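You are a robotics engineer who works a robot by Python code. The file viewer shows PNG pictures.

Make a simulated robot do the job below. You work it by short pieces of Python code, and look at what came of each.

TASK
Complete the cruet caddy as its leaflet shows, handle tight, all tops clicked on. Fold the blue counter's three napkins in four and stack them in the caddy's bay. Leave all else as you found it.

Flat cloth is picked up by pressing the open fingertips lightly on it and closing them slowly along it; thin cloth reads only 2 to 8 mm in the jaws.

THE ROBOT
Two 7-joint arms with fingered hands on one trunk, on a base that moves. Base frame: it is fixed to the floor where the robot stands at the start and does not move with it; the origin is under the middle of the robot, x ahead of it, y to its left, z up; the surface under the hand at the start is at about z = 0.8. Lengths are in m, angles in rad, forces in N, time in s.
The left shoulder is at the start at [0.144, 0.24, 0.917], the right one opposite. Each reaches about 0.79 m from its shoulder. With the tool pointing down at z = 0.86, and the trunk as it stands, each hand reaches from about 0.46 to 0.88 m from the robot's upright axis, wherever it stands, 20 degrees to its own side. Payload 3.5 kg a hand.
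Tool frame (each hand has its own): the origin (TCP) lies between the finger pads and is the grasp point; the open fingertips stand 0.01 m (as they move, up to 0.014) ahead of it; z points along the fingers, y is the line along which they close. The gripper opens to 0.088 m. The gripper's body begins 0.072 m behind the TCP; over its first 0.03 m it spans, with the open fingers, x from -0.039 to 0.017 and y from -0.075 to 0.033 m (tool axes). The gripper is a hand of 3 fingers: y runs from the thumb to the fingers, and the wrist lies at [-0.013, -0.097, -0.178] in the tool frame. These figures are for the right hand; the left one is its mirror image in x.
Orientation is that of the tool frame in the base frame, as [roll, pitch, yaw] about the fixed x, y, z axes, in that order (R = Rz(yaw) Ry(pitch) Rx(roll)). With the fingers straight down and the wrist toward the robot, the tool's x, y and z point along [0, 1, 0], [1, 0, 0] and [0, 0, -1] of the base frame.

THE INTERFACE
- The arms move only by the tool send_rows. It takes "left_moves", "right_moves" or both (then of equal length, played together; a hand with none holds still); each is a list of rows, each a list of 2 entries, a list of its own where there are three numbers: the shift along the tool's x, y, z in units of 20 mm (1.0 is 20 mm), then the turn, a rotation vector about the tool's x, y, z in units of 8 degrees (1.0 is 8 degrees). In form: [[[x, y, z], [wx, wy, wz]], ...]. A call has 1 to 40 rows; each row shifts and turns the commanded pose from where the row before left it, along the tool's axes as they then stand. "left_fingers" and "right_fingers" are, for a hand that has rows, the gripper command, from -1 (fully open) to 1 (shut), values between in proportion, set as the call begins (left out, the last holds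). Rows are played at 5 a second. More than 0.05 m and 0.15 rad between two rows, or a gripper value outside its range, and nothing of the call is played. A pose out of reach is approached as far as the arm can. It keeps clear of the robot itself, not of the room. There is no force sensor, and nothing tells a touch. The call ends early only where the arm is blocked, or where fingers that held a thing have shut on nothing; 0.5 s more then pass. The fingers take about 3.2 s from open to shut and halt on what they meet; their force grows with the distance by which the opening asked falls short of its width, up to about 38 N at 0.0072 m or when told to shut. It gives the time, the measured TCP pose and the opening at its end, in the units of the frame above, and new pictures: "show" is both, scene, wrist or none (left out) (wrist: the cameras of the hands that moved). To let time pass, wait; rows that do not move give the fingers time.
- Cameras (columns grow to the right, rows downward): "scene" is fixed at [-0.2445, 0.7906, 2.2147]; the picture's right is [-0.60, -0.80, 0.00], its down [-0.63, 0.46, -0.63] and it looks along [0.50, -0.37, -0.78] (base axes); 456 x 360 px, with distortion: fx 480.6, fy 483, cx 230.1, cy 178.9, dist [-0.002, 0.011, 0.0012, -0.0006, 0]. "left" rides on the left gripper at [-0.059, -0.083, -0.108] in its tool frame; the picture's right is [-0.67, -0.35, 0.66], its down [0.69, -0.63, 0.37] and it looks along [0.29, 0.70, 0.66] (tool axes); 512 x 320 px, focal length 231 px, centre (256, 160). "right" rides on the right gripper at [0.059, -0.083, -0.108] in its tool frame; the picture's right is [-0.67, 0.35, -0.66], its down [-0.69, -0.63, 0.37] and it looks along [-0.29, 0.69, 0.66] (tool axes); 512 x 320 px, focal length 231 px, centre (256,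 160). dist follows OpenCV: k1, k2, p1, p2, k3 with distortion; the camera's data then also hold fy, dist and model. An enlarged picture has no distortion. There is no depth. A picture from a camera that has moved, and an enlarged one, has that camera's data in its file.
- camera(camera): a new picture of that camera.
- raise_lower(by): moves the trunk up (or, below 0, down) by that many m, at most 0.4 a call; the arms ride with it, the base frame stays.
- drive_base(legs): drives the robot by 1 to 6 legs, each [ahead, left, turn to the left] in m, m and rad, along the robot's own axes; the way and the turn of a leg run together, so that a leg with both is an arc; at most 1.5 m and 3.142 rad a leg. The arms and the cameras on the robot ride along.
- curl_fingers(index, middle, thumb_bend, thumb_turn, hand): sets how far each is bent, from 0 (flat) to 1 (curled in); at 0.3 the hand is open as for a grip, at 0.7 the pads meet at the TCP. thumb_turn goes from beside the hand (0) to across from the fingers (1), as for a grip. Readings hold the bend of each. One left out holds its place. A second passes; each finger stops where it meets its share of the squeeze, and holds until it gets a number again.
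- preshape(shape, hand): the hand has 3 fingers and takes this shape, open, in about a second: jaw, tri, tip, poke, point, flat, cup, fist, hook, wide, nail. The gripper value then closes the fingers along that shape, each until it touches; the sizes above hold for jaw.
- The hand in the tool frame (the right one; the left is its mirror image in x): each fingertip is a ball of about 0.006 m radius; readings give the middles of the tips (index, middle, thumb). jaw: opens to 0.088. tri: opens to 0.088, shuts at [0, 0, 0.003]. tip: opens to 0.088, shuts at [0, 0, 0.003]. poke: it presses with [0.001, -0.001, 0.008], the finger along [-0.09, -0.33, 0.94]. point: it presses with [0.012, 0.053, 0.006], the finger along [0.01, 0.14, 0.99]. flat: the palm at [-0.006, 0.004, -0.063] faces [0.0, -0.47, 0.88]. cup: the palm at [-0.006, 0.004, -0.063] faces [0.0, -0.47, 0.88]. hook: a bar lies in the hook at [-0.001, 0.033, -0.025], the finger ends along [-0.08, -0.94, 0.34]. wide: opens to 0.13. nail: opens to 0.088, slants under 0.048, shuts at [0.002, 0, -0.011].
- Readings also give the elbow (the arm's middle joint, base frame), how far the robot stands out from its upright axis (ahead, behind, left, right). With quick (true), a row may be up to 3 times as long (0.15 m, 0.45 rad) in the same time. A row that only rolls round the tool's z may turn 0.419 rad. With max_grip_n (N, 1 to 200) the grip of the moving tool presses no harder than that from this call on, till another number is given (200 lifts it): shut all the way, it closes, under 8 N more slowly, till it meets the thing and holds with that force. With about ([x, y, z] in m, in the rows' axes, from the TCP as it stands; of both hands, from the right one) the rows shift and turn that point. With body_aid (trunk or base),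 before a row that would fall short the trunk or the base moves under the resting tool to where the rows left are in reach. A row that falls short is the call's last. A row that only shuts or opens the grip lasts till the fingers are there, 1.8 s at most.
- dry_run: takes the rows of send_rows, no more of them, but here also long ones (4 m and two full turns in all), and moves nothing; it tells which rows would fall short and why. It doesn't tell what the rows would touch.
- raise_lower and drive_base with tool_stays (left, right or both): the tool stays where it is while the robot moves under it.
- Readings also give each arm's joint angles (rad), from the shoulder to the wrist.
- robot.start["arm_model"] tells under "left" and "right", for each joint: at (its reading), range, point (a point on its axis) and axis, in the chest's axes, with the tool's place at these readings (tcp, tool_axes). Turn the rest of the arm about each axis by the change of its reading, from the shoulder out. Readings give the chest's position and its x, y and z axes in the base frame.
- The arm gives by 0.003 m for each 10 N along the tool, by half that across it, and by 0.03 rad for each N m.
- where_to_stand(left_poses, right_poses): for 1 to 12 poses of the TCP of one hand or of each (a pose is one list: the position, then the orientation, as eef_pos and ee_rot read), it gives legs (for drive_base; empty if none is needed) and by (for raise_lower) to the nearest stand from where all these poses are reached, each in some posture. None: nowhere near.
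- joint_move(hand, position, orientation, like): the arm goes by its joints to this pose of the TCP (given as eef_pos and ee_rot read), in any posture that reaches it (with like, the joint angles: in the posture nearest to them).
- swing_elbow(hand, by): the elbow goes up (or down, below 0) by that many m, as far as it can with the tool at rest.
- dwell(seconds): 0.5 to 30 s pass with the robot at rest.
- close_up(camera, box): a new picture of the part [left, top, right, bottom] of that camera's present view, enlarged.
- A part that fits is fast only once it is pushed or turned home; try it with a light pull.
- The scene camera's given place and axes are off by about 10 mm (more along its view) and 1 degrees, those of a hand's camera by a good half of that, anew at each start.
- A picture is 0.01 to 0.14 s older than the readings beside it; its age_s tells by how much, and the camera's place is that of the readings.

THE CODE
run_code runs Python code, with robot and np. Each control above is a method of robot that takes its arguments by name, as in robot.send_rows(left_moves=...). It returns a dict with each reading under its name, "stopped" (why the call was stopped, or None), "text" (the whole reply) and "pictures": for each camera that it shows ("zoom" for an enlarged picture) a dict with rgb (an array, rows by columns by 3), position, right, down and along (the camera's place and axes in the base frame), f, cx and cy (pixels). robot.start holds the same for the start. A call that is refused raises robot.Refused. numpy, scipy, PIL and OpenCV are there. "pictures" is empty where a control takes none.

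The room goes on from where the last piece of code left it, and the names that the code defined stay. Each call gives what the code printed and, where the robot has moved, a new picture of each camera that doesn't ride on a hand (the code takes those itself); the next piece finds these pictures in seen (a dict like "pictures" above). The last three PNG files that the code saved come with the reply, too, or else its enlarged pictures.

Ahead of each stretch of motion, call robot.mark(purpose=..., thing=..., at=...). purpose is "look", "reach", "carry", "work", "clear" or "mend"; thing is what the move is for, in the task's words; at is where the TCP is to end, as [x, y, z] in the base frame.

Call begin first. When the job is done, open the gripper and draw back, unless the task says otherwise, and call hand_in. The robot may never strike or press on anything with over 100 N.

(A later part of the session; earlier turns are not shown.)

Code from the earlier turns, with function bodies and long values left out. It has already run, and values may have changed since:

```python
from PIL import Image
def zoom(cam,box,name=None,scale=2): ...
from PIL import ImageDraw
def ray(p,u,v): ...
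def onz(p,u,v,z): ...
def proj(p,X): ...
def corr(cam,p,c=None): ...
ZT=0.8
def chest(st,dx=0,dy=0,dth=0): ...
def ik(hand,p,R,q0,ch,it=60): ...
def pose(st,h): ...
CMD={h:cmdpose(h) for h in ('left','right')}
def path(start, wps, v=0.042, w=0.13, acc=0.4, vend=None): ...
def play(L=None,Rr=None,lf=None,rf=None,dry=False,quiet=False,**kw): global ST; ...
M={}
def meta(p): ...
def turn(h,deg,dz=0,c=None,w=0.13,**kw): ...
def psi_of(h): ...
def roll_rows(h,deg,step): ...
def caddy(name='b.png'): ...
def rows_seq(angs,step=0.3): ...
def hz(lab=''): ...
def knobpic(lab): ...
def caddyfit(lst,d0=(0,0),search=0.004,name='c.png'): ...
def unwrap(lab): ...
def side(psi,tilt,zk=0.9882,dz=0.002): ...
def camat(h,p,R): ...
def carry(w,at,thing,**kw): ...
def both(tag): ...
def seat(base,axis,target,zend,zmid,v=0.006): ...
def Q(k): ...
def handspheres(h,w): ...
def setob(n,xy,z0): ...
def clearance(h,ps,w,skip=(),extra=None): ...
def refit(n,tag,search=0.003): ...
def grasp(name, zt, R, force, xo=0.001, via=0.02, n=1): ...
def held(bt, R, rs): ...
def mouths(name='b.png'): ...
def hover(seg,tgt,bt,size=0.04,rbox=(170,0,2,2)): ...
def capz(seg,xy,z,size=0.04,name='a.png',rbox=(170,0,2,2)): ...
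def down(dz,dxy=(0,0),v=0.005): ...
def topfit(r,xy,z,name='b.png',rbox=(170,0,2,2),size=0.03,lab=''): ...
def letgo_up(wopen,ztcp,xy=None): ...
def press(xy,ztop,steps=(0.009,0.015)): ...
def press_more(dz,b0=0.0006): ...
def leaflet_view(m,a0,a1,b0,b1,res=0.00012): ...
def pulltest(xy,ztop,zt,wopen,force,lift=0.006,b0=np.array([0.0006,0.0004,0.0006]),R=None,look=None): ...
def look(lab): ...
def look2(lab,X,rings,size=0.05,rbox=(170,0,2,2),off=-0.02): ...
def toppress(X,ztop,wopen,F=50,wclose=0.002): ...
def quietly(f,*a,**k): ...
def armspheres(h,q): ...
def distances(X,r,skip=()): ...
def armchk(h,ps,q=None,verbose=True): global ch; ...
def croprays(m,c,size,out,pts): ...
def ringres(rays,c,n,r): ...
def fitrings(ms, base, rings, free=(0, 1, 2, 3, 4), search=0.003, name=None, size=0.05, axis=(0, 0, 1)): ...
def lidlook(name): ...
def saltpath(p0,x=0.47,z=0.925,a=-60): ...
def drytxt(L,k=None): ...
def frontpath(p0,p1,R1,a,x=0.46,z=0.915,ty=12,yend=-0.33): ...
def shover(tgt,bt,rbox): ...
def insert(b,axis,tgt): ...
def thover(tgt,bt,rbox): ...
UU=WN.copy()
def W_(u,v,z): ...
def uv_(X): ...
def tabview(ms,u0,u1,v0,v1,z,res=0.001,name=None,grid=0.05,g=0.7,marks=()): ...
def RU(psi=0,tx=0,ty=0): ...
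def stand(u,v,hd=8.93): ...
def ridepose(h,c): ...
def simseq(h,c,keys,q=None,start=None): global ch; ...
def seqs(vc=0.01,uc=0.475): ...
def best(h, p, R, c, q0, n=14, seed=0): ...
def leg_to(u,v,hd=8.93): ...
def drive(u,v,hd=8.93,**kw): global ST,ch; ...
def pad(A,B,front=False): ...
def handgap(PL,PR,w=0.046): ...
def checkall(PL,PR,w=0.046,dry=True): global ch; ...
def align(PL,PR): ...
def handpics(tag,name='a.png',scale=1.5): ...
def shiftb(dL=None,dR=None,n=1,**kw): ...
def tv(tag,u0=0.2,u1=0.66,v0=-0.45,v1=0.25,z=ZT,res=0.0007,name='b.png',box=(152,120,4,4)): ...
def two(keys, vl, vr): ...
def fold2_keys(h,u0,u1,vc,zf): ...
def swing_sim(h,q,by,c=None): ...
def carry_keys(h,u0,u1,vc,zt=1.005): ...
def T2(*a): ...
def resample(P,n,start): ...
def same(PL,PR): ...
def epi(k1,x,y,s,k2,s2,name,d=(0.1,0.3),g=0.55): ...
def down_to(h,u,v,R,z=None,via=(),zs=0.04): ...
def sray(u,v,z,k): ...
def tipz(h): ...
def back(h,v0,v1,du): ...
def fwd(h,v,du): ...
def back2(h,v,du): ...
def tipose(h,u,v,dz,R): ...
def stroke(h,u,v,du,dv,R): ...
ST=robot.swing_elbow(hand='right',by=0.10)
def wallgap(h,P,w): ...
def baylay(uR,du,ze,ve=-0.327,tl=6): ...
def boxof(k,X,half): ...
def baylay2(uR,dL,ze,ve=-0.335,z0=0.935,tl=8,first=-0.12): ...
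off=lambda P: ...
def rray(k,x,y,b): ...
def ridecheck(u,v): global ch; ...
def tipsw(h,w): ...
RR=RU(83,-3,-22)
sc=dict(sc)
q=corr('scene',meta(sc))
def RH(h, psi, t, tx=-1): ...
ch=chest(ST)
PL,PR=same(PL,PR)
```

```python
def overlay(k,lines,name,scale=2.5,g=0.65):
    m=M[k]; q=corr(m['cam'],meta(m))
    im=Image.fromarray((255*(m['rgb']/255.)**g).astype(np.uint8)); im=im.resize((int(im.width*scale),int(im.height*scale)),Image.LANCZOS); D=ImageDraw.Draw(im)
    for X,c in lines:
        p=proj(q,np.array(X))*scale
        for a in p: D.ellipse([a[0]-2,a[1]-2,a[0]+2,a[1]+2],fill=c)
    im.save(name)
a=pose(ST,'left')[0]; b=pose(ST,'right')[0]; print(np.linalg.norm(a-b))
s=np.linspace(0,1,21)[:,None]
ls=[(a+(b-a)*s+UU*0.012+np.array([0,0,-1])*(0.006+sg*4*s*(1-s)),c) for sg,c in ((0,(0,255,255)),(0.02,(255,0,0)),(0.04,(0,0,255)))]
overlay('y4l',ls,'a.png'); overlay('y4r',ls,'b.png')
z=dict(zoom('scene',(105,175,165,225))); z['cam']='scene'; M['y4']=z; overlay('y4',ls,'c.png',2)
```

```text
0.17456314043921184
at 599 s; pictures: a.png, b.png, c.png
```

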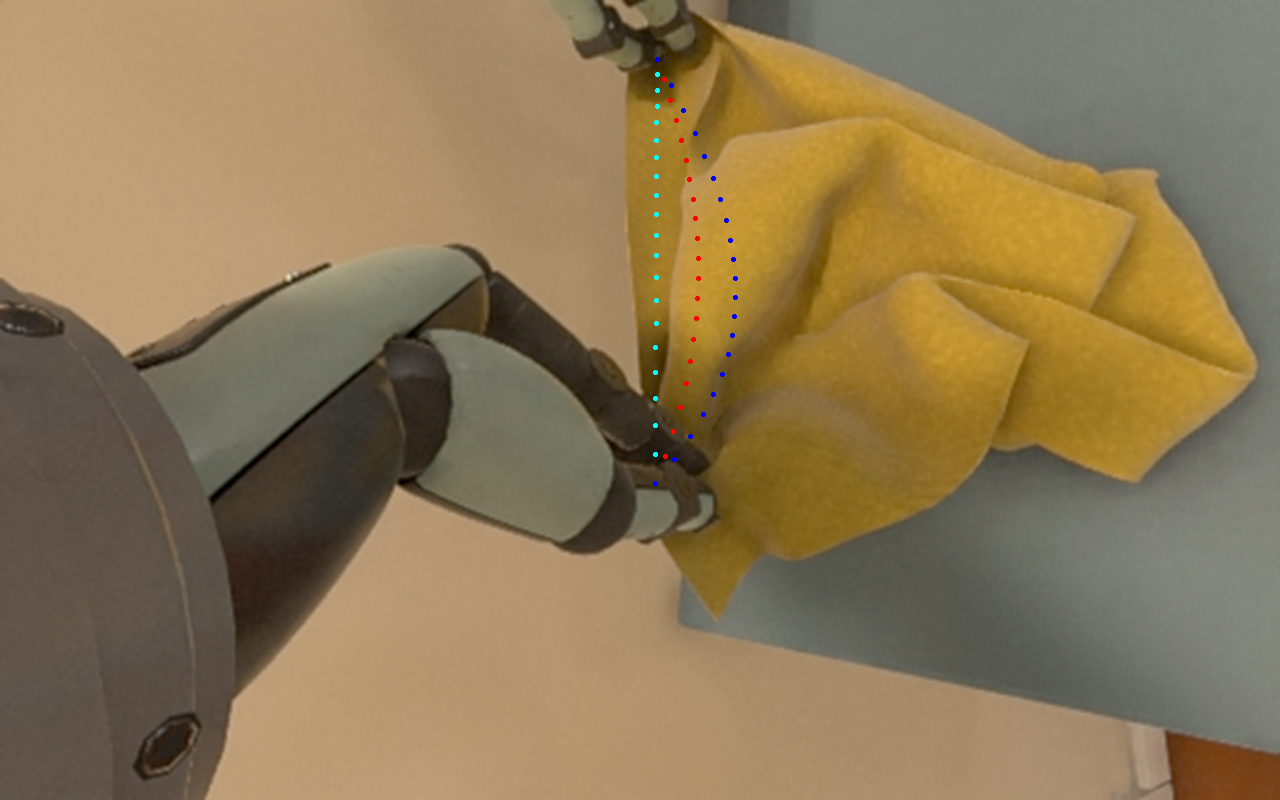

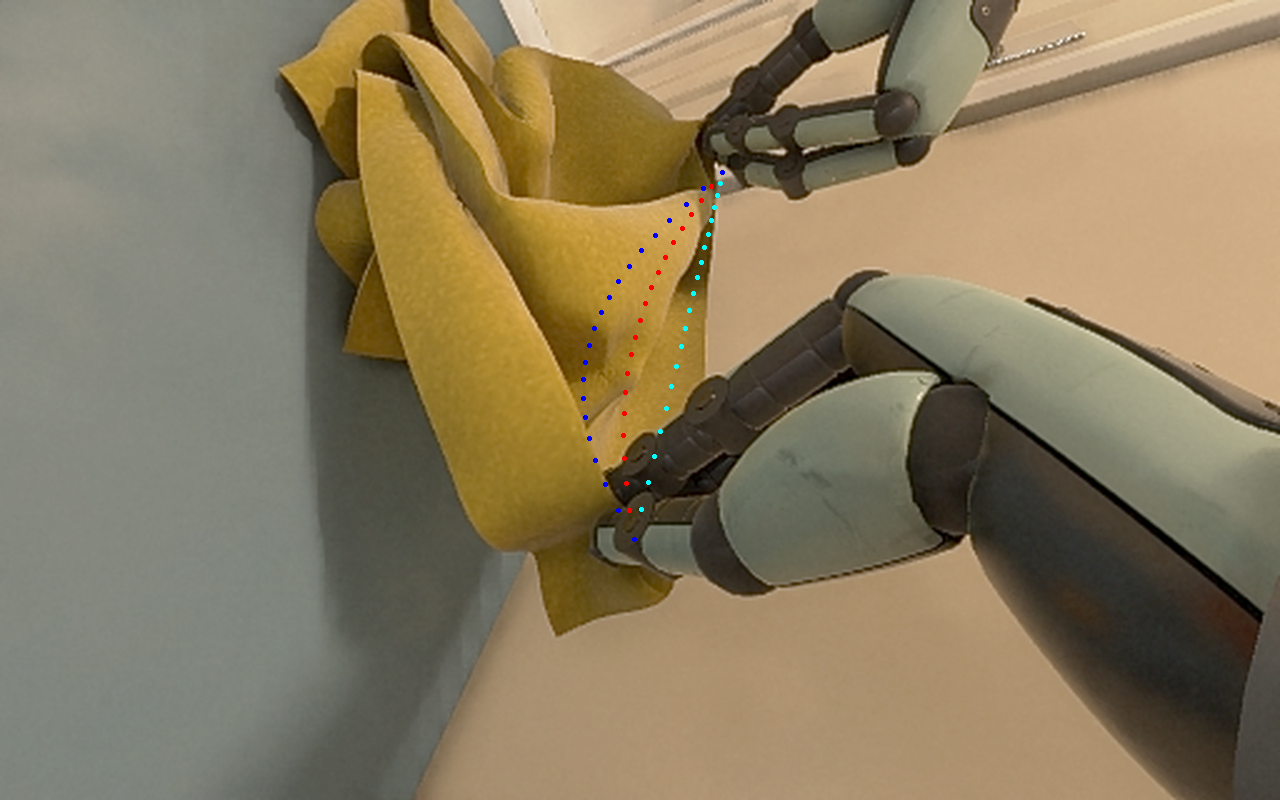

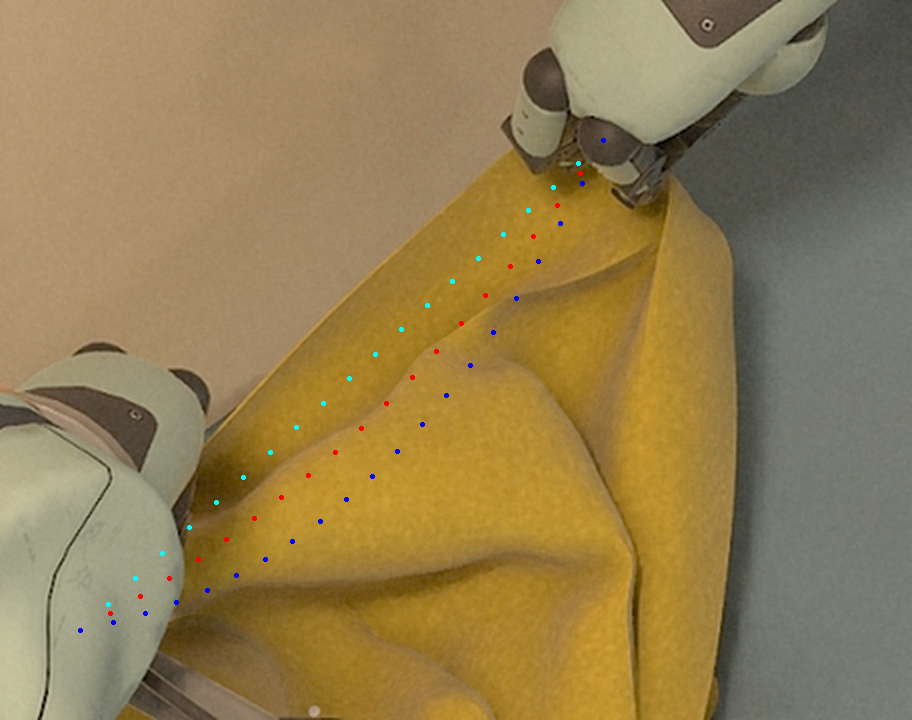

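```python
def curve3d(k1,pts1,s1,k2,pts2,s2,dr=(1.3,1.9)):
    q1=corr(M[k1]['cam'],meta(M[k1])); q2=corr(M[k2]['cam'],meta(M[k2])); P2=np.array(pts2,float)/s2
    C=np.concatenate([P2[i]+(P2[i+1]-P2[i])*np.linspace(0,1,50)[:,None] for i in range(len(P2)-1)])
    out=[]
    for x,y in pts1:
        o,d=ray(q1,x/s1,y/s1); t=np.arange(dr[0],dr[1],0.0005); X=o+d*t[:,None]; p=proj(q2,X)
        e=np.linalg.norm(p[:,None]-C[None],axis=2).min(1); e[(X-q2['position'])@q2['along']<0.02]=1e9; i=e.argmin(); out.append(uv_(X[i])); print(uv_(X[i]).round(3),round(e[i],1))
    return np.array(out)
sp=[(512,150),(440,212),(380,265),(320,322),(260,385),(208,440)]
C1=curve3d('y4',sp,2,'y4l',[(628,60),(627,75),(626,150),(629,230),(635,310),(640,370),(645,395)],2.5)
C2=curve3d('y4',sp,2,'y4r',[(717,180),(716,200),(712,270),(706,330),(705,380)],2.5)
print(uv_(a).round(3),uv_(b).round(3))
```

```text
[0.785 0.295 0.896] 0.1
[0.784 0.318 0.894] 0.2
[0.784 0.336 0.889] 0.1
[0.783 0.355 0.887] 0.1
[0.78  0.376 0.885] 0.2
[0.777 0.393 0.883] 0.1
[0.768 0.305 0.92 ] 28.2
[0.774 0.323 0.908] 13.2
[0.779 0.339 0.897] 3.0
[0.78  0.357 0.891] 0.1
[0.777 0.377 0.888] 0.2
[0.774 0.395 0.887] 0.2
[0.738 0.448 0.896] [0.764 0.275 0.895]
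at 599 s; pictures: none, as the robot has not moved
```

```python
vL,vR=0.422,0.239
PL=path(CMD['left'],[(W_(0.722,0.430,0.99),RH('left',80,22),0.05,0.03),(W_(0.715,vL,1.118),RH('left',85,27),0,0.034)])
PR=path(CMD['right'],[(W_(0.728,0.250,0.99),RH('right',85,24),0.05,0.03),(W_(0.715,vR,1.118),RH('right',85,27),0,0.034)])
PL,PR=same(PL,PR)
print([round(np.linalg.norm(a[0]-b[0]),3) for a,b in zip(PL,PR)])
if checkall(PL,PR,0.01):
    robot.mark(purpose='work',thing='yellow napkin',at=[float(x) for x in PL[-1][0]])
    play(PL,PR)
    print(ST['left_fingertips'],ST['right_fingertips'])
    handpics('y5'); z=dict(zoom('scene',(65,140,195,260),'b.png')); z['cam']='scene'; M['y5']=z
```

```text
[np.float64(0.175), np.float64(0.176), np.float64(0.179), np.float64(0.181), np.float64(0.184), np.float64(0.186), np.float64(0.186), np.float64(0.185), np.float64(0.184), np.float64(0.183), np.float64(0.183), np.float64(0.183)]
clearance mm {}
arm: ik err 0.000 end elbow [0.346 0.667 1.087] q [ 2.4   0.76 -0.81  0.75  2.3  -1.92 -0.35] {}
clearance mm {}
arm: ik err 0.000 end elbow [0.439 0.12  1.083] q [ 2.38  0.77 -0.78  0.78  2.27 -1.93 -0.31] {}
hand gap mm 82 at 0
12 rows; ['every row is in reach']
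t 605.7 stopped None
left [0.6408 0.5282 1.1177] psi -76.4 w 0.0 meas-cmd [-0.   0.3 -0.3] [ 0.14 -0.19  0.16] q [2.389, 0.771, -0.798, 0.787, 2.29, -1.925, -0.323] el [0.343, 0.671, 1.088]
right [0.6685 0.3456 1.1182] psi 94.3 w 0.0 meas-cmd [-0.7 -1.5  0.2] [ 0.01  0.01 -0.11] q [2.37, 0.782, -0.754, 0.82, 2.265, -1.95, -0.281] el [0.436, 0.115, 1.084]
[[-0.0046, -0.0001, 0.0037], [0.006, -0.0001, 0.0042], [-0.0007, -0.0094, 0.003]] [[0.0067, 0.0013, 0.0026], [-0.0079, 0.0003, 0.0042], [0.0007, -0.0063, 0.0028]]
at 606 s; pictures: scene, a.png, b.png
```

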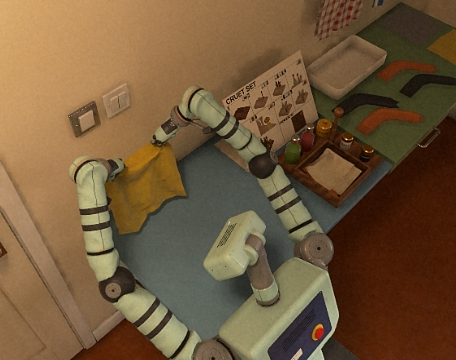

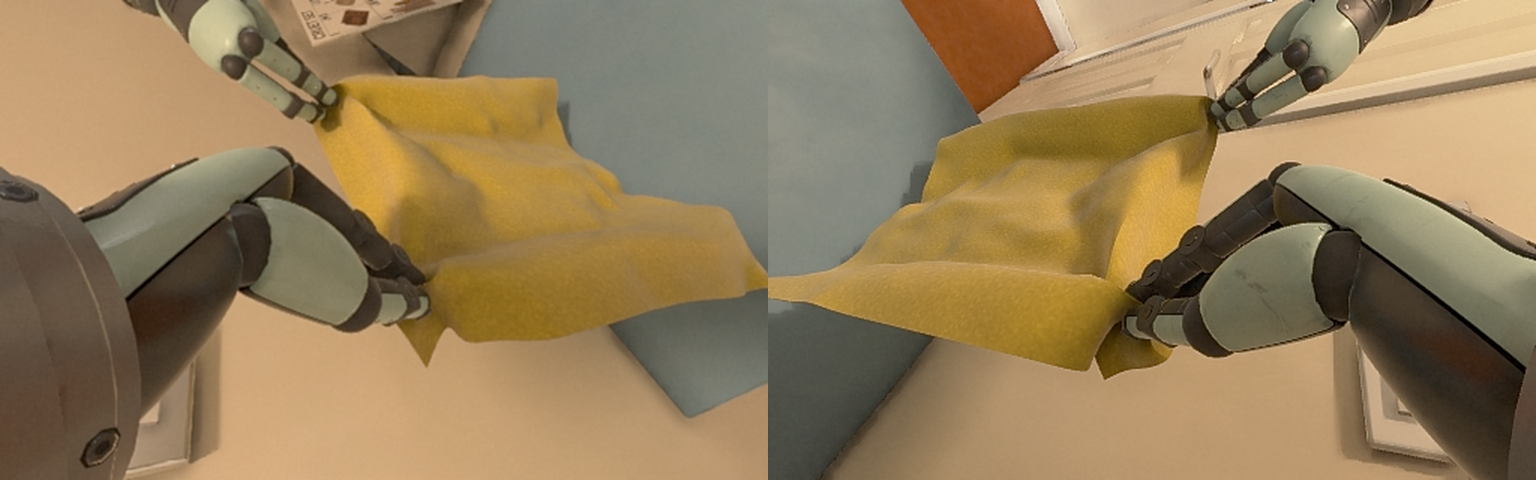

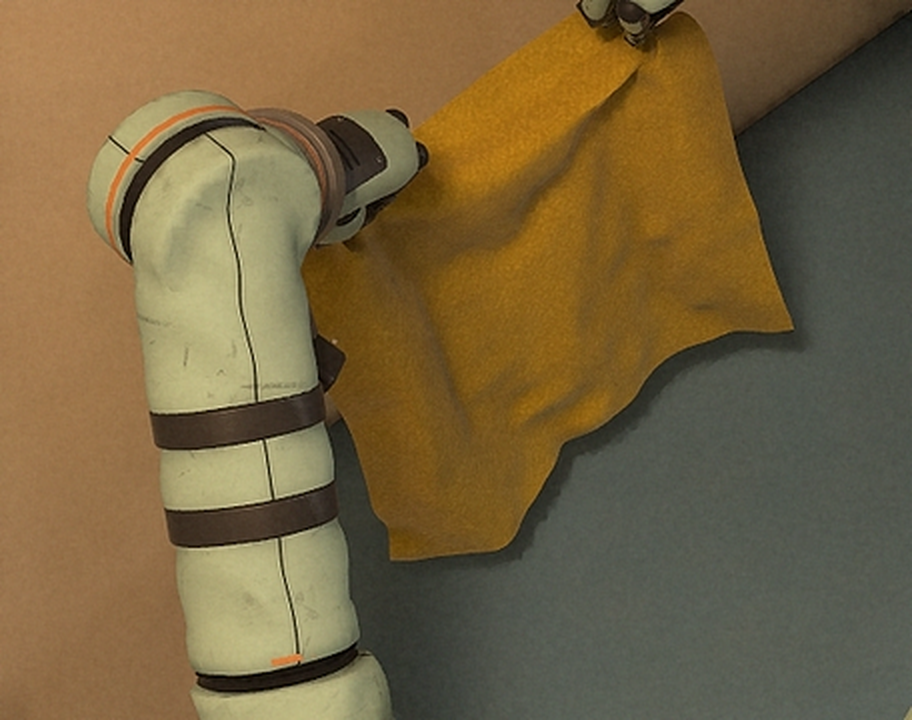

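```python
T2(('y5',794,331,2),('y5l',556,79,1.5))
T2(('y5',390,560,2),('y5r',170,140,1.5))
bp=[(794,331),(735,331),(690,347),(650,380),(620,412),(565,442),(540,490),(510,545),(450,556),(390,560)]
C1=curve3d('y5',bp,2,'y5l',[(556,79),(556,113),(568,146),(598,162),(618,180),(624,194),(680,203),(730,210),(748,245),(767,275)],1.5,dr=(1.3,1.9))
print()
C2=curve3d('y5',bp,2,'y5r',[(170,140),(160,175),(152,203),(130,208),(115,228),(100,240),(85,260),(55,272),(0,280)],1.5,dr=(1.3,1.9))
```

```text
[0.657 0.195 0.865] [0.0014 0.0014]
[0.702 0.432 0.814] [0.0248 0.0248]
[0.698 0.161 0.795] 0.2
[0.684 0.216 0.861] 1.7
[0.693 0.243 0.863] 0.0
[0.702 0.266 0.844] 0.1
[0.702 0.29  0.836] 0.1
[0.71  0.325 0.834] 0.2
[0.693 0.357 0.837] 0.2
[0.672 0.394 0.845] 0.2
[0.678 0.428 0.865] 0.2
[0.685 0.459 0.888] 9.2

[0.645 0.204 0.888] 51.0
[0.68  0.22  0.869] 0.3
[0.696 0.24  0.857] 0.3
[0.709 0.262 0.832] 0.1
[0.715 0.282 0.814] 0.0
[0.679 0.344 0.886] 0.1
[0.672 0.369 0.872] 0.1
[0.725 0.365 0.751] 0.0
[0.747 0.393 0.746] 6.6
[0.782 0.414 0.724] 22.0
at 606 s; pictures: none, as the robot has not moved
```

```python
epi('y5',390,560,2,'y5r',2.5,'a.png',d=(1.45,1.75))
epi('y5',390,560,2,'y5l',2.5,'b.png',d=(1.45,1.75))
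```

```text
at 606 s; pictures: a.png, b.png
```

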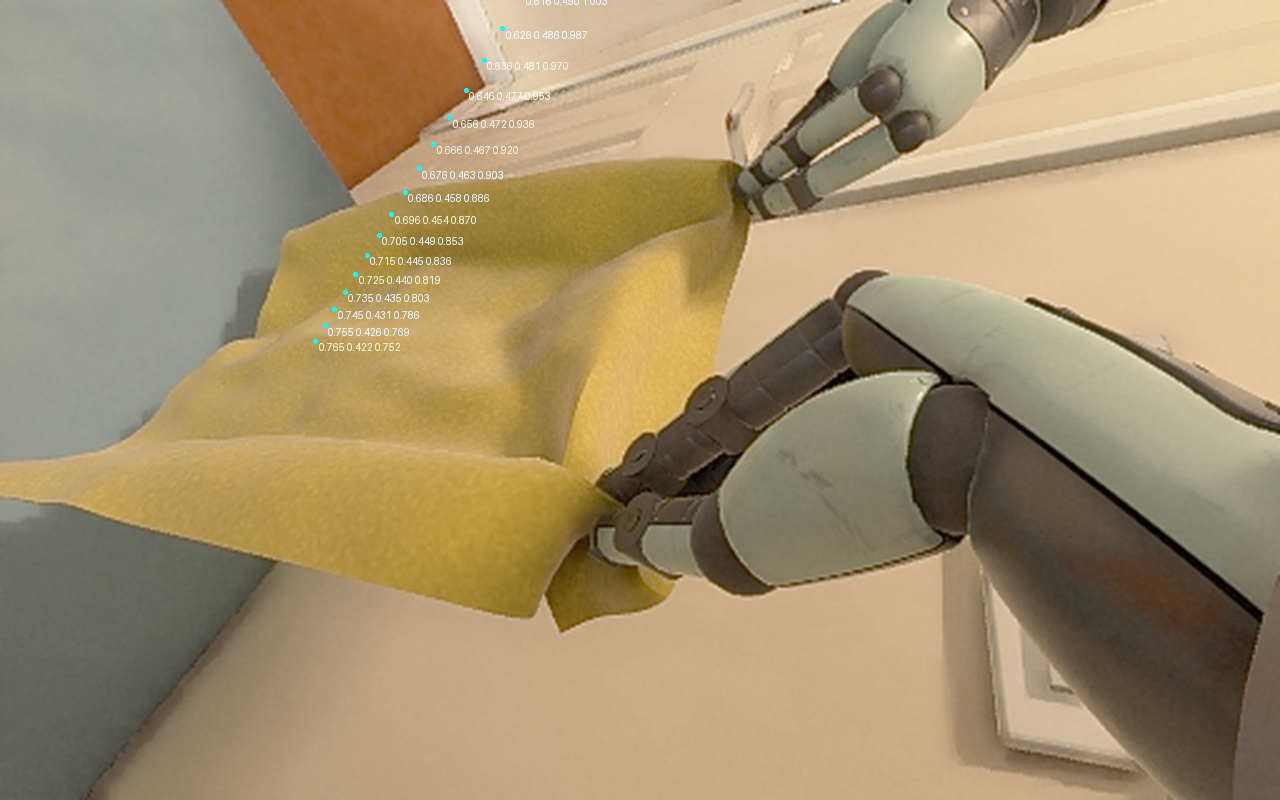

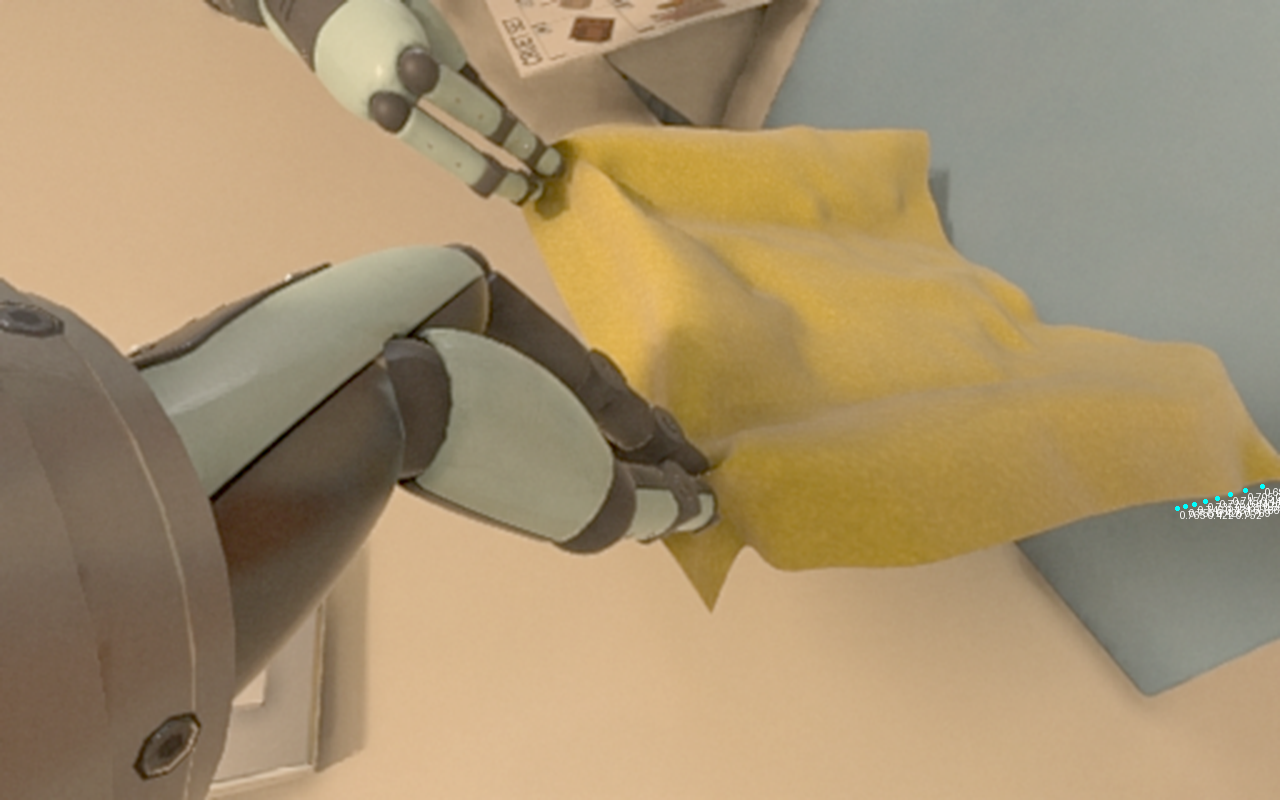

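```python
keys=[(0.700,1.088,27,0.015,0.02),(0.585,1.032,24,0.05,0.028),(0.445,0.885,10,0,0.028)]
PL=path(CMD['left'],[(W_(u,vL,z),RH('left',85,t),b,s) for u,z,t,b,s in keys])
PR=path(CMD['right'],[(W_(u,vR,z),RH('right',85,t),b,s) for u,z,t,b,s in keys])
PL,PR=same(PL,PR)
ok=checkall(PL,PR,0.01)
```

```text
clearance mm {}
arm: ik err 0.000 end elbow [0.245 0.84  0.98 ] q [ 1.76  1.38 -0.71  2.39  2.24 -1.36  0.35] {}
clearance mm {}
arm: ik err 0.000 end elbow [ 0.403 -0.069  0.972] q [ 1.73  1.34 -0.67  2.39  2.22 -1.4   0.42] {}
hand gap mm 91 at 0
15 rows; ['every row is in reach']
at 610 s; pictures: scene
```

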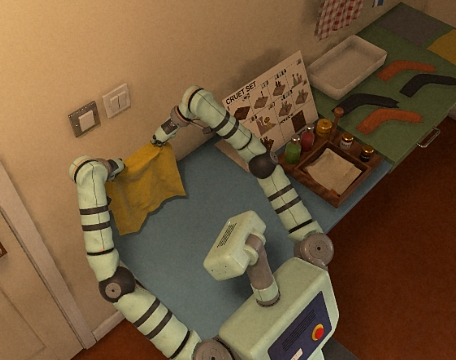

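```python
keys=[(0.700,1.088,27,0.015,0.02),(0.600,1.038,24,0.04,0.028),(0.545,0.985,19,0,0.028)]
PL=path(CMD['left'],[(W_(u,vL,z),RH('left',85,t),b,s) for u,z,t,b,s in keys])
PR=path(CMD['right'],[(W_(u,vR,z),RH('right',85,t),b,s) for u,z,t,b,s in keys])
PL,PR=same(PL,PR)
robot.mark(purpose='work',thing='yellow napkin',at=[float(x) for x in W_(0.445,vL,0.885)])
play(PL,PR)
print(ST['left_fingertips'],ST['right_fingertips'])
handpics('y6'); z=dict(zoom('scene',(85,160,215,280),'b.png')); z['cam']='scene'; M['y6']=z
```

```text
t 613.0 stopped None
left [0.473  0.5014 0.9857] psi -76.4 w 0.0 meas-cmd [ 0.1 -0.1  0.7] [ 0.27 -0.01  0.03] q [2.021, 1.239, -0.771, 1.95, 2.344, -1.593, 0.185] el [0.28, 0.806, 1.018]
right [0.5011 0.32   0.9854] psi 94.2 w 0.0 meas-cmd [-0.2 -0.7  0.4] [-0.06  0.2  -0.07] q [1.991, 1.229, -0.724, 1.962, 2.337, -1.63, 0.234] el [0.421, -0.027, 1.012]
[[-0.0046, -0.0001, 0.0037], [0.006, -0.0001, 0.0042], [-0.0007, -0.0094, 0.003]] [[0.006, 0.0032, 0.0038], [-0.0094, -0.0019, 0.0033], [0.0001, -0.0063, 0.005]]
at 614 s; pictures: scene, a.png, b.png
```

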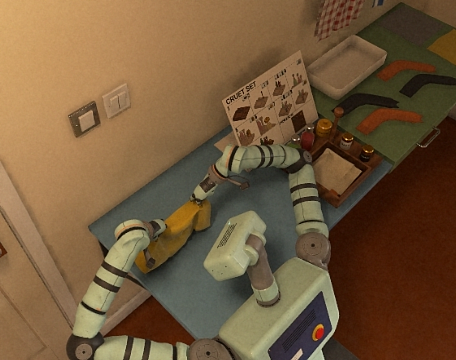

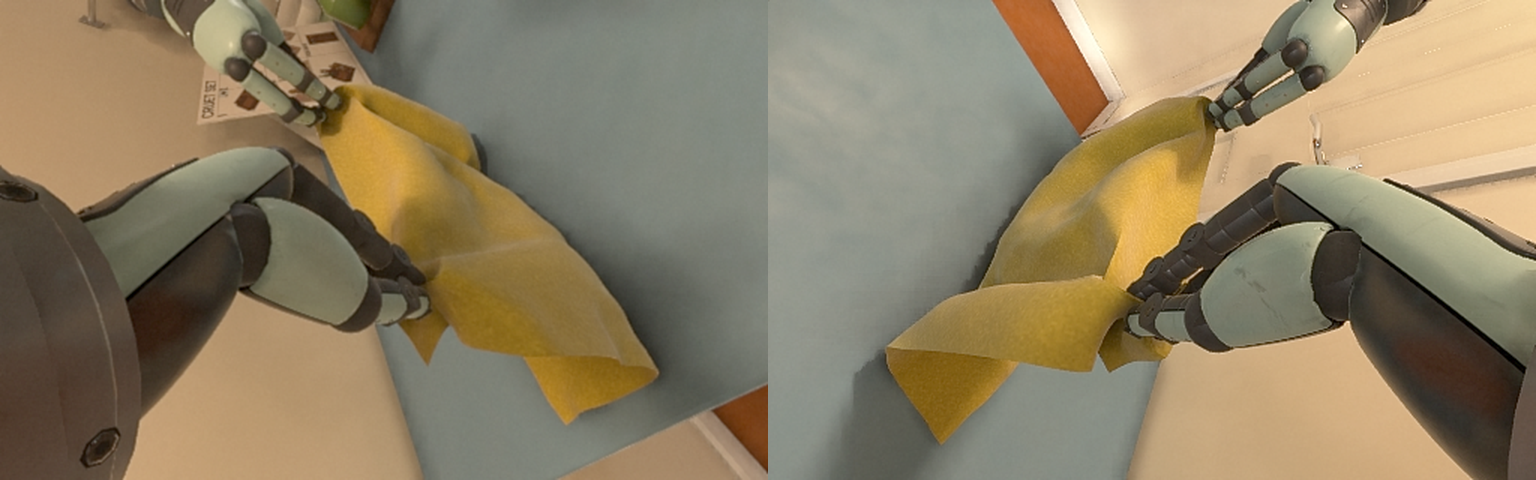

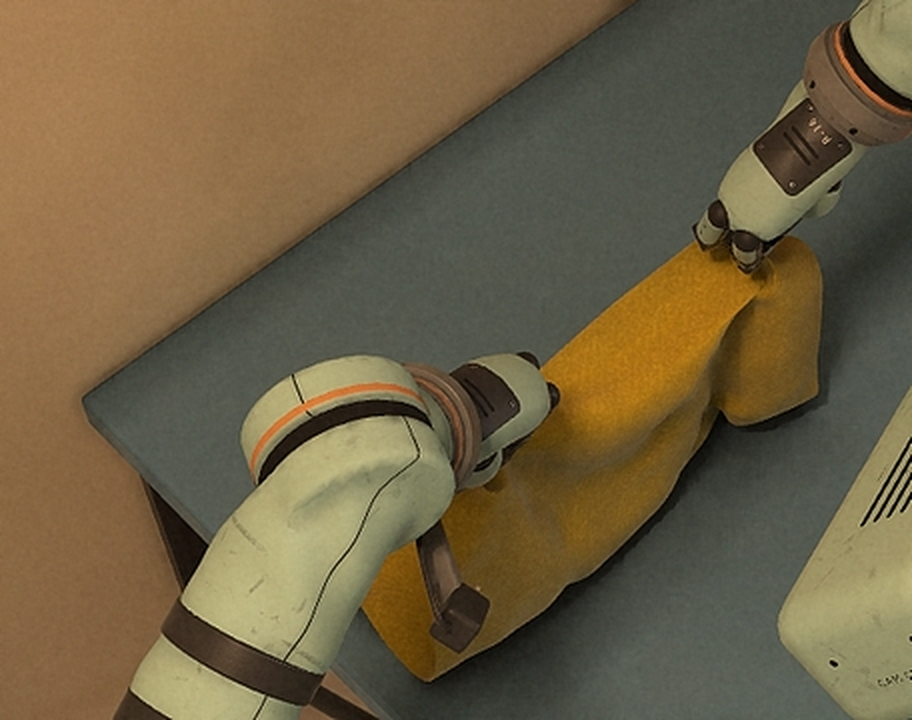

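```python
def tz(k,x,y,s,z=ZT+0.002):
    X=uv_(onz(corr(M[k]['cam'],meta(M[k])),x/s,y/s,z)); print(k,X.round(3)); return X
tz('y6l',568,423,1.5); tz('y6r',172,443,1.5); tz('y6l',659,375,1.5,ZT+0.015); tz('y6r',118,350,1.5,ZT+0.015)
keys=[(0.485,0.945,14,0.04,0.026),(0.440,0.895,10,0,0.026)]
PL=path(CMD['left'],[(W_(u,vL,z),RH('left',85,t),b,s) for u,z,t,b,s in keys])
PR=path(CMD['right'],[(W_(u,vR,z),RH('right',85,t),b,s) for u,z,t,b,s in keys])
PL,PR=same(PL,PR)
ok=checkall(PL,PR,0.01)
```

```text
y6l [0.63  0.47  0.804]
y6r [0.605 0.183 0.804]
y6l [0.548 0.473 0.817]
y6r [0.533 0.209 0.817]
clearance mm {}
arm: ik err 0.000 end elbow [0.24  0.84  0.991] q [ 1.81  1.4  -0.73  2.39  2.27 -1.35  0.35] {}
clearance mm {}
arm: ik err 0.000 end elbow [ 0.399 -0.07   0.983] q [ 1.79  1.36 -0.69  2.39  2.26 -1.39  0.42] {}
hand gap mm 91 at 0
7 rows; ['every row is in reach']
at 617 s; pictures: scene
```

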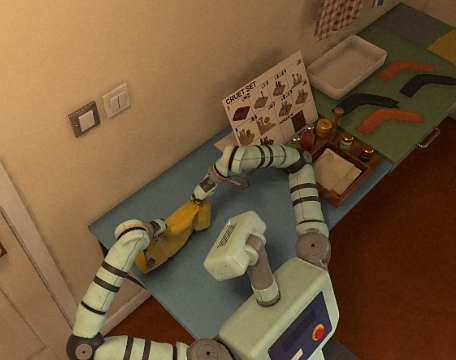

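```python
keys=[(0.478,0.950,14,0.04,0.026),(0.440,0.882,10,0,0.024)]
PL=path(CMD['left'],[(W_(u,vL,z),RH('left',85,t),b,s) for u,z,t,b,s in keys])
PR=path(CMD['right'],[(W_(u,vR,z),RH('right',85,t),b,s) for u,z,t,b,s in keys])
PL,PR=same(PL,PR)
if checkall(PL,PR,0.01):
    play(PL,PR)
    print(ST['left_fingertips'],ST['right_fingertips'])
    print(ridecheck(-0.15,0.327))
    handpics('y7'); z=dict(zoom('scene',(95,175,225,295),'b.png')); z['cam']='scene'; M['y7']=z
```

```text
clearance mm {}
arm: ik err 0.000 end elbow [0.24  0.842 0.985] q [ 1.77  1.4  -0.74  2.41  2.23 -1.32  0.35] {}
clearance mm {}
arm: ik err 0.000 end elbow [ 0.399 -0.072  0.977] q [ 1.75  1.36 -0.69  2.42  2.21 -1.37  0.42] {}
hand gap mm 91 at 0
8 rows; ['every row is in reach']
t 621.9 stopped None
left [0.3686 0.4848 0.8824] psi -76.3 w 0.0 meas-cmd [-0.6 -0.4  0.4] [ 0.08  0.11 -0.05] q [1.789, 1.396, -0.738, 2.417, 2.232, -1.328, 0.367] el [0.239, 0.842, 0.987]
right [0.3968 0.3042 0.8824] psi 94.1 w 0.0 meas-cmd [-0.8 -0.2  0.4] [ 0.24 -0.07 -0.02] q [1.752, 1.379, -0.686, 2.429, 2.218, -1.361, 0.421] el [0.395, -0.074, 0.98]
[[-0.0046, -0.0001, 0.0037], [0.006, -0.0001, 0.0042], [-0.0007, -0.0094, 0.003]] [[0.0071, 0.0037, 0.0034], [-0.0083, -0.0016, 0.0044], [0.0014, -0.0053, 0.0042]]
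left arm min 0.378 [0.27  0.419 0.882] clearance mm {}
right arm min 0.105 [0.268 0.236 0.882] clearance mm {}
0.10512640637861975
at 623 s; pictures: scene, a.png, b.png
```

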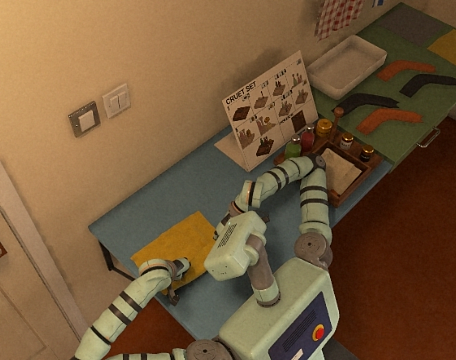

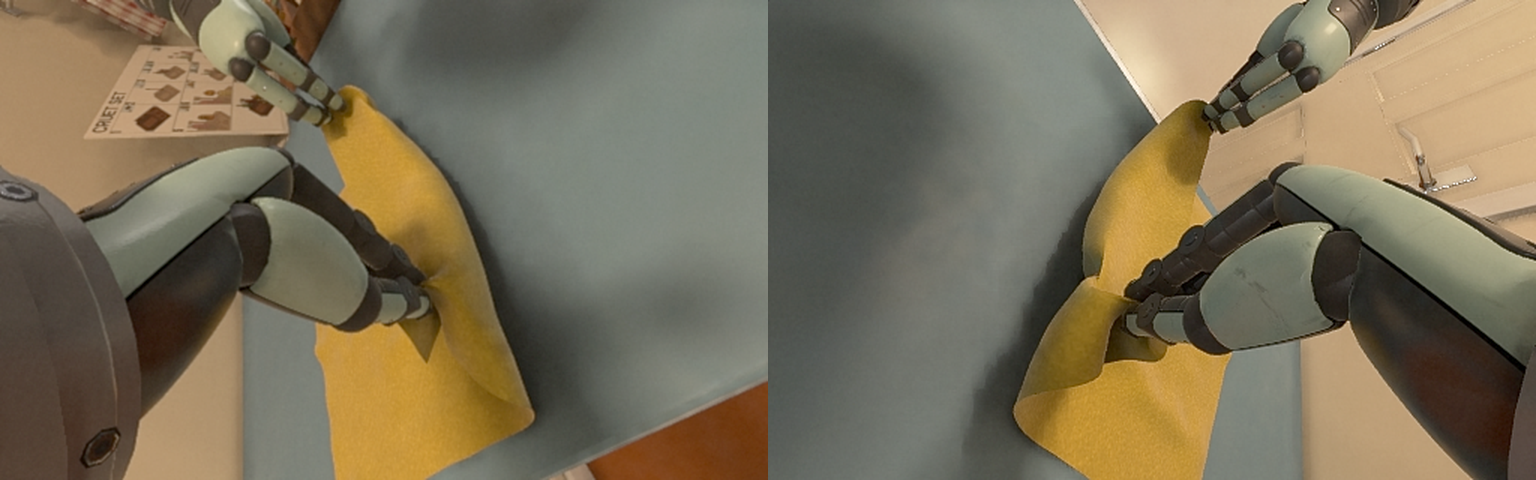

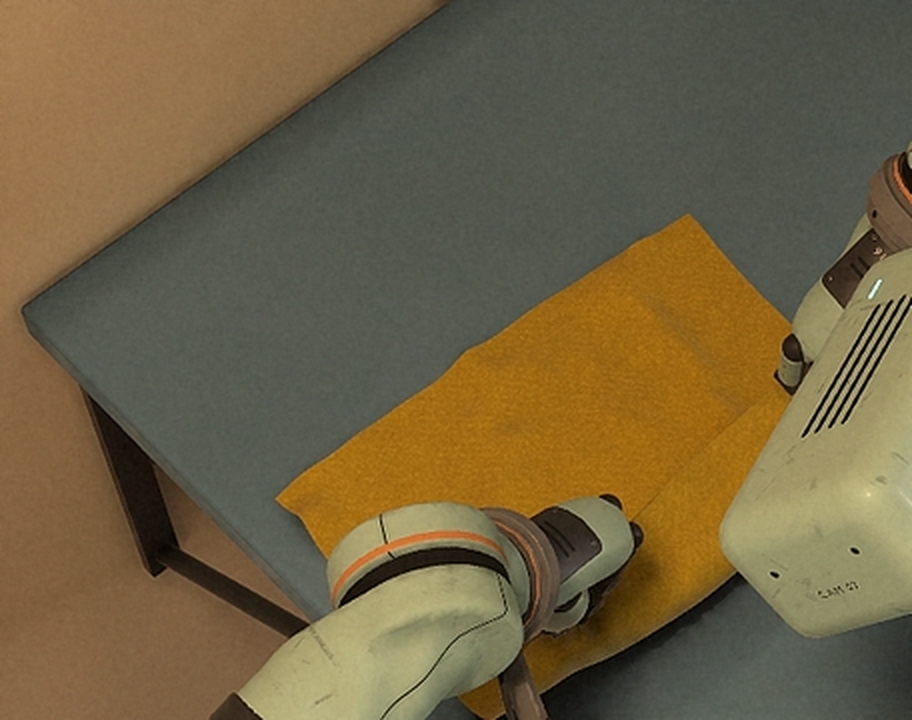

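```python
tabview([M['y7']],0.35,0.72,0.10,0.54,ZT+0.002,0.0005,'a.png',grid=0.025)
tabview([M['y7l']],0.35,0.72,0.10,0.54,ZT+0.002,0.0005,'b.png',grid=0.025)
tabview([M['y7r']],0.35,0.72,0.10,0.54,ZT+0.002,0.0005,'c.png',grid=0.025)
for p in [(277,498),(465,352),(689,214),(560,290),(370,428)]: tz('y7',*p,2)
```

```text
y7 [0.634 0.468 0.804]
y7 [0.633 0.334 0.804]
y7 [0.612 0.179 0.804]
y7 [0.626 0.268 0.804]
y7 [0.632 0.404 0.804]
at 623 s; pictures: a.png, b.png, c.png
```

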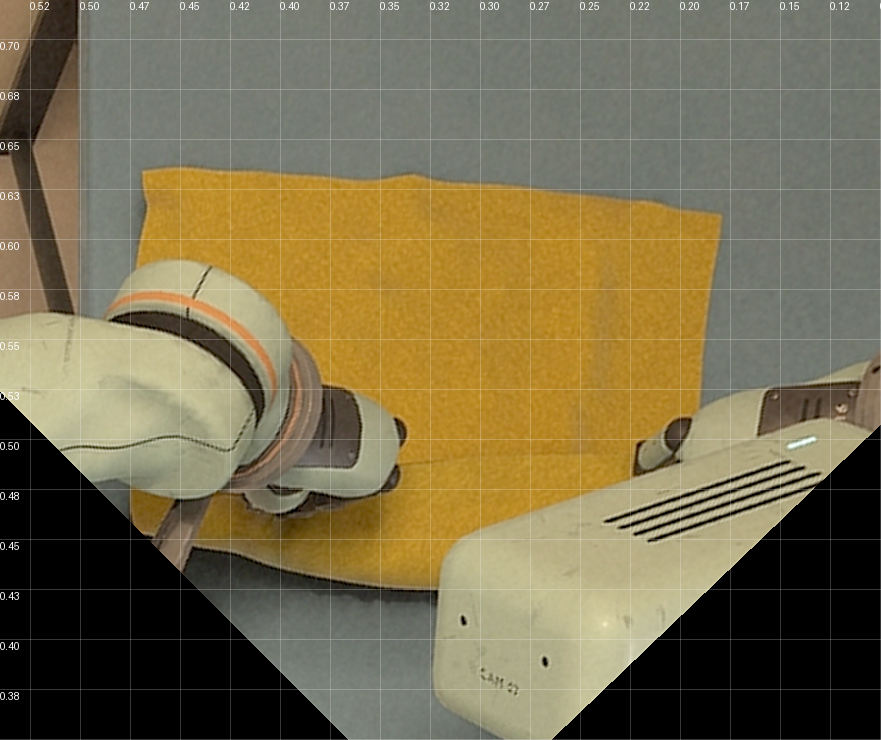

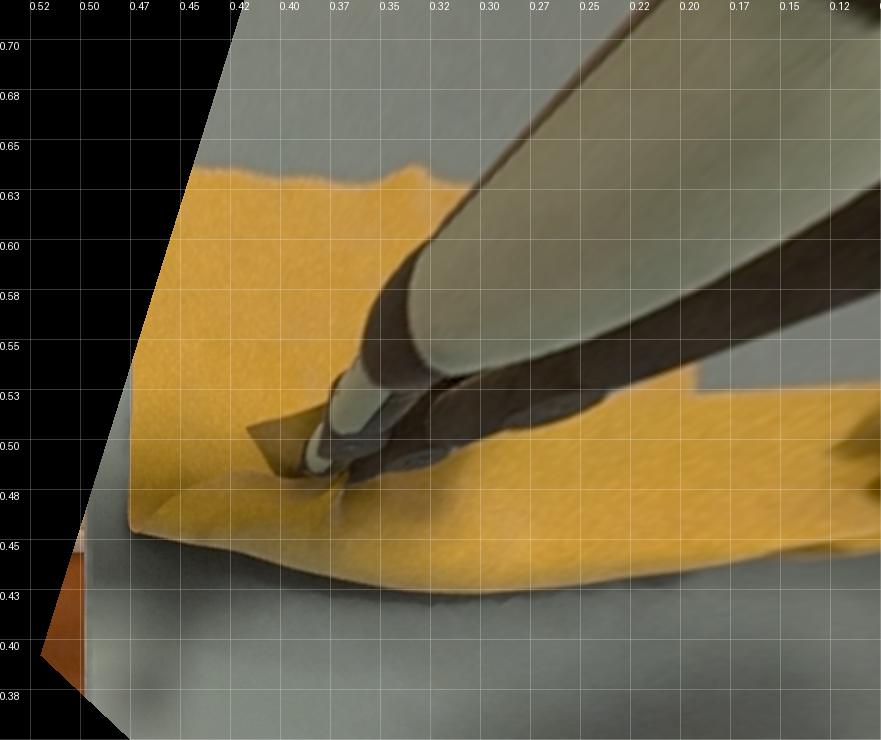

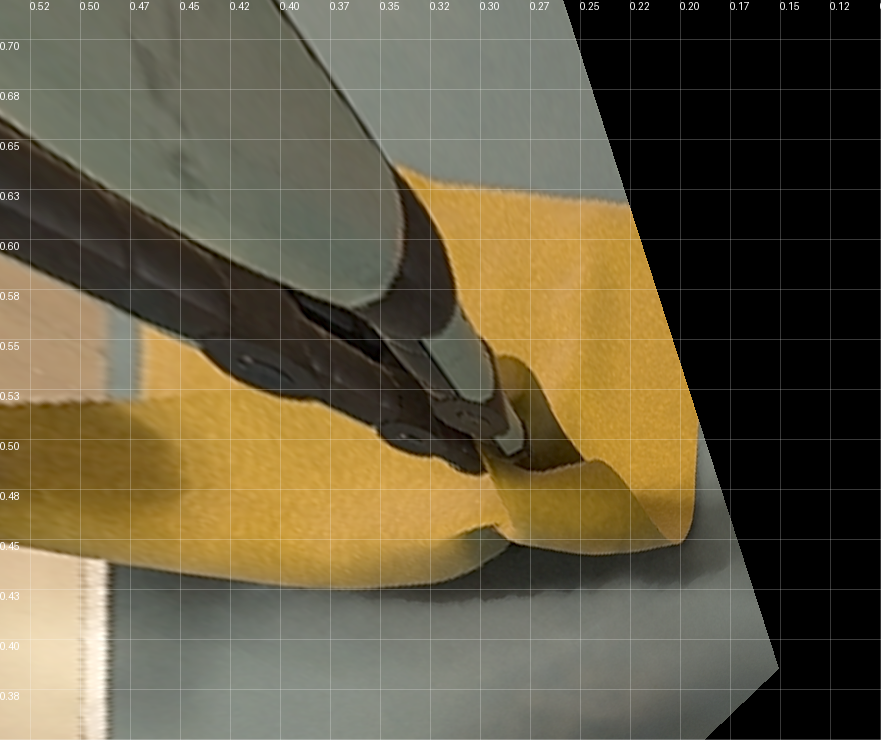

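```python
PL=path(CMD['left'],[(W_(0.53,0.421,0.860),RH('left',86,6),0.04,0.022),(W_(0.582,0.420,0.836),RH('left',86,2),0,0.018)])
PR=path(CMD['right'],[(W_(0.52,0.240,0.860),RH('right',88,13),0.04,0.022),(W_(0.567,0.240,0.836),RH('right',90,15),0,0.018)])
PL,PR=same(PL,PR)
if checkall(PL,PR,0.01):
    robot.mark(purpose='work',thing='yellow napkin',at=[float(x) for x in W_(0.606,0.42,0.819)])
    play(PL,PR)
    print(ST['left_fingertips'],ST['right_fingertips'])
    handpics('y8'); z=dict(zoom('scene',(110,185,220,285))); z['cam']='scene'; M['y8']=z
    I=[np.array(tabview([M[k]],0.42,0.70,0.12,0.52,ZT+0.002,0.0006,None,grid=0.025)) for k in ('y8l','y8r')]
    Image.fromarray(np.concatenate(I,1)).save('b.png')
    tabview([M['y8']],0.42,0.70,0.12,0.52,ZT+0.002,0.0005,'c.png',grid=0.025)
```

```text
clearance mm {}
arm: ik err 0.000 end elbow [0.3   0.802 0.933] q [ 1.69  1.12 -0.86  1.8   2.29 -1.46 -0.04] {}
clearance mm {}
arm: ik err 0.000 end elbow [ 0.426 -0.04   0.92 ] q [ 1.59  1.17 -0.75  2.02  2.07 -1.39 -0.04] {'table': (63, 8, 4)}
hand gap mm 91 at 8
9 rows; ['every row is in reach']
t 628.0 stopped None
left [0.5095 0.505  0.8363] psi -77.1 w 0.0 meas-cmd [-0.3 -0.2  0.3] [-0.01 -0.01  0.02] q [1.698, 1.126, -0.853, 1.824, 2.29, -1.464, -0.023] el [0.299, 0.804, 0.935]
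right [0.5224 0.3245 0.8353] psi 99.4 w 0.0 meas-cmd [-0.5 -0.6 -0.7] [-0.2   0.25  0.23] q [1.595, 1.182, -0.744, 2.042, 2.079, -1.389, -0.037] el [0.423, -0.042, 0.924]
[[-0.0046, -0.0001, 0.0037], [0.006, -0.0001, 0.0042], [-0.0007, -0.0094, 0.003]] [[0.0058, 0.0011, 0.003], [-0.0087, -0.0027, 0.0023], [-0.0004, -0.0059, 0.0027]]
at 629 s; pictures: scene, a.png, b.png, c.png
```

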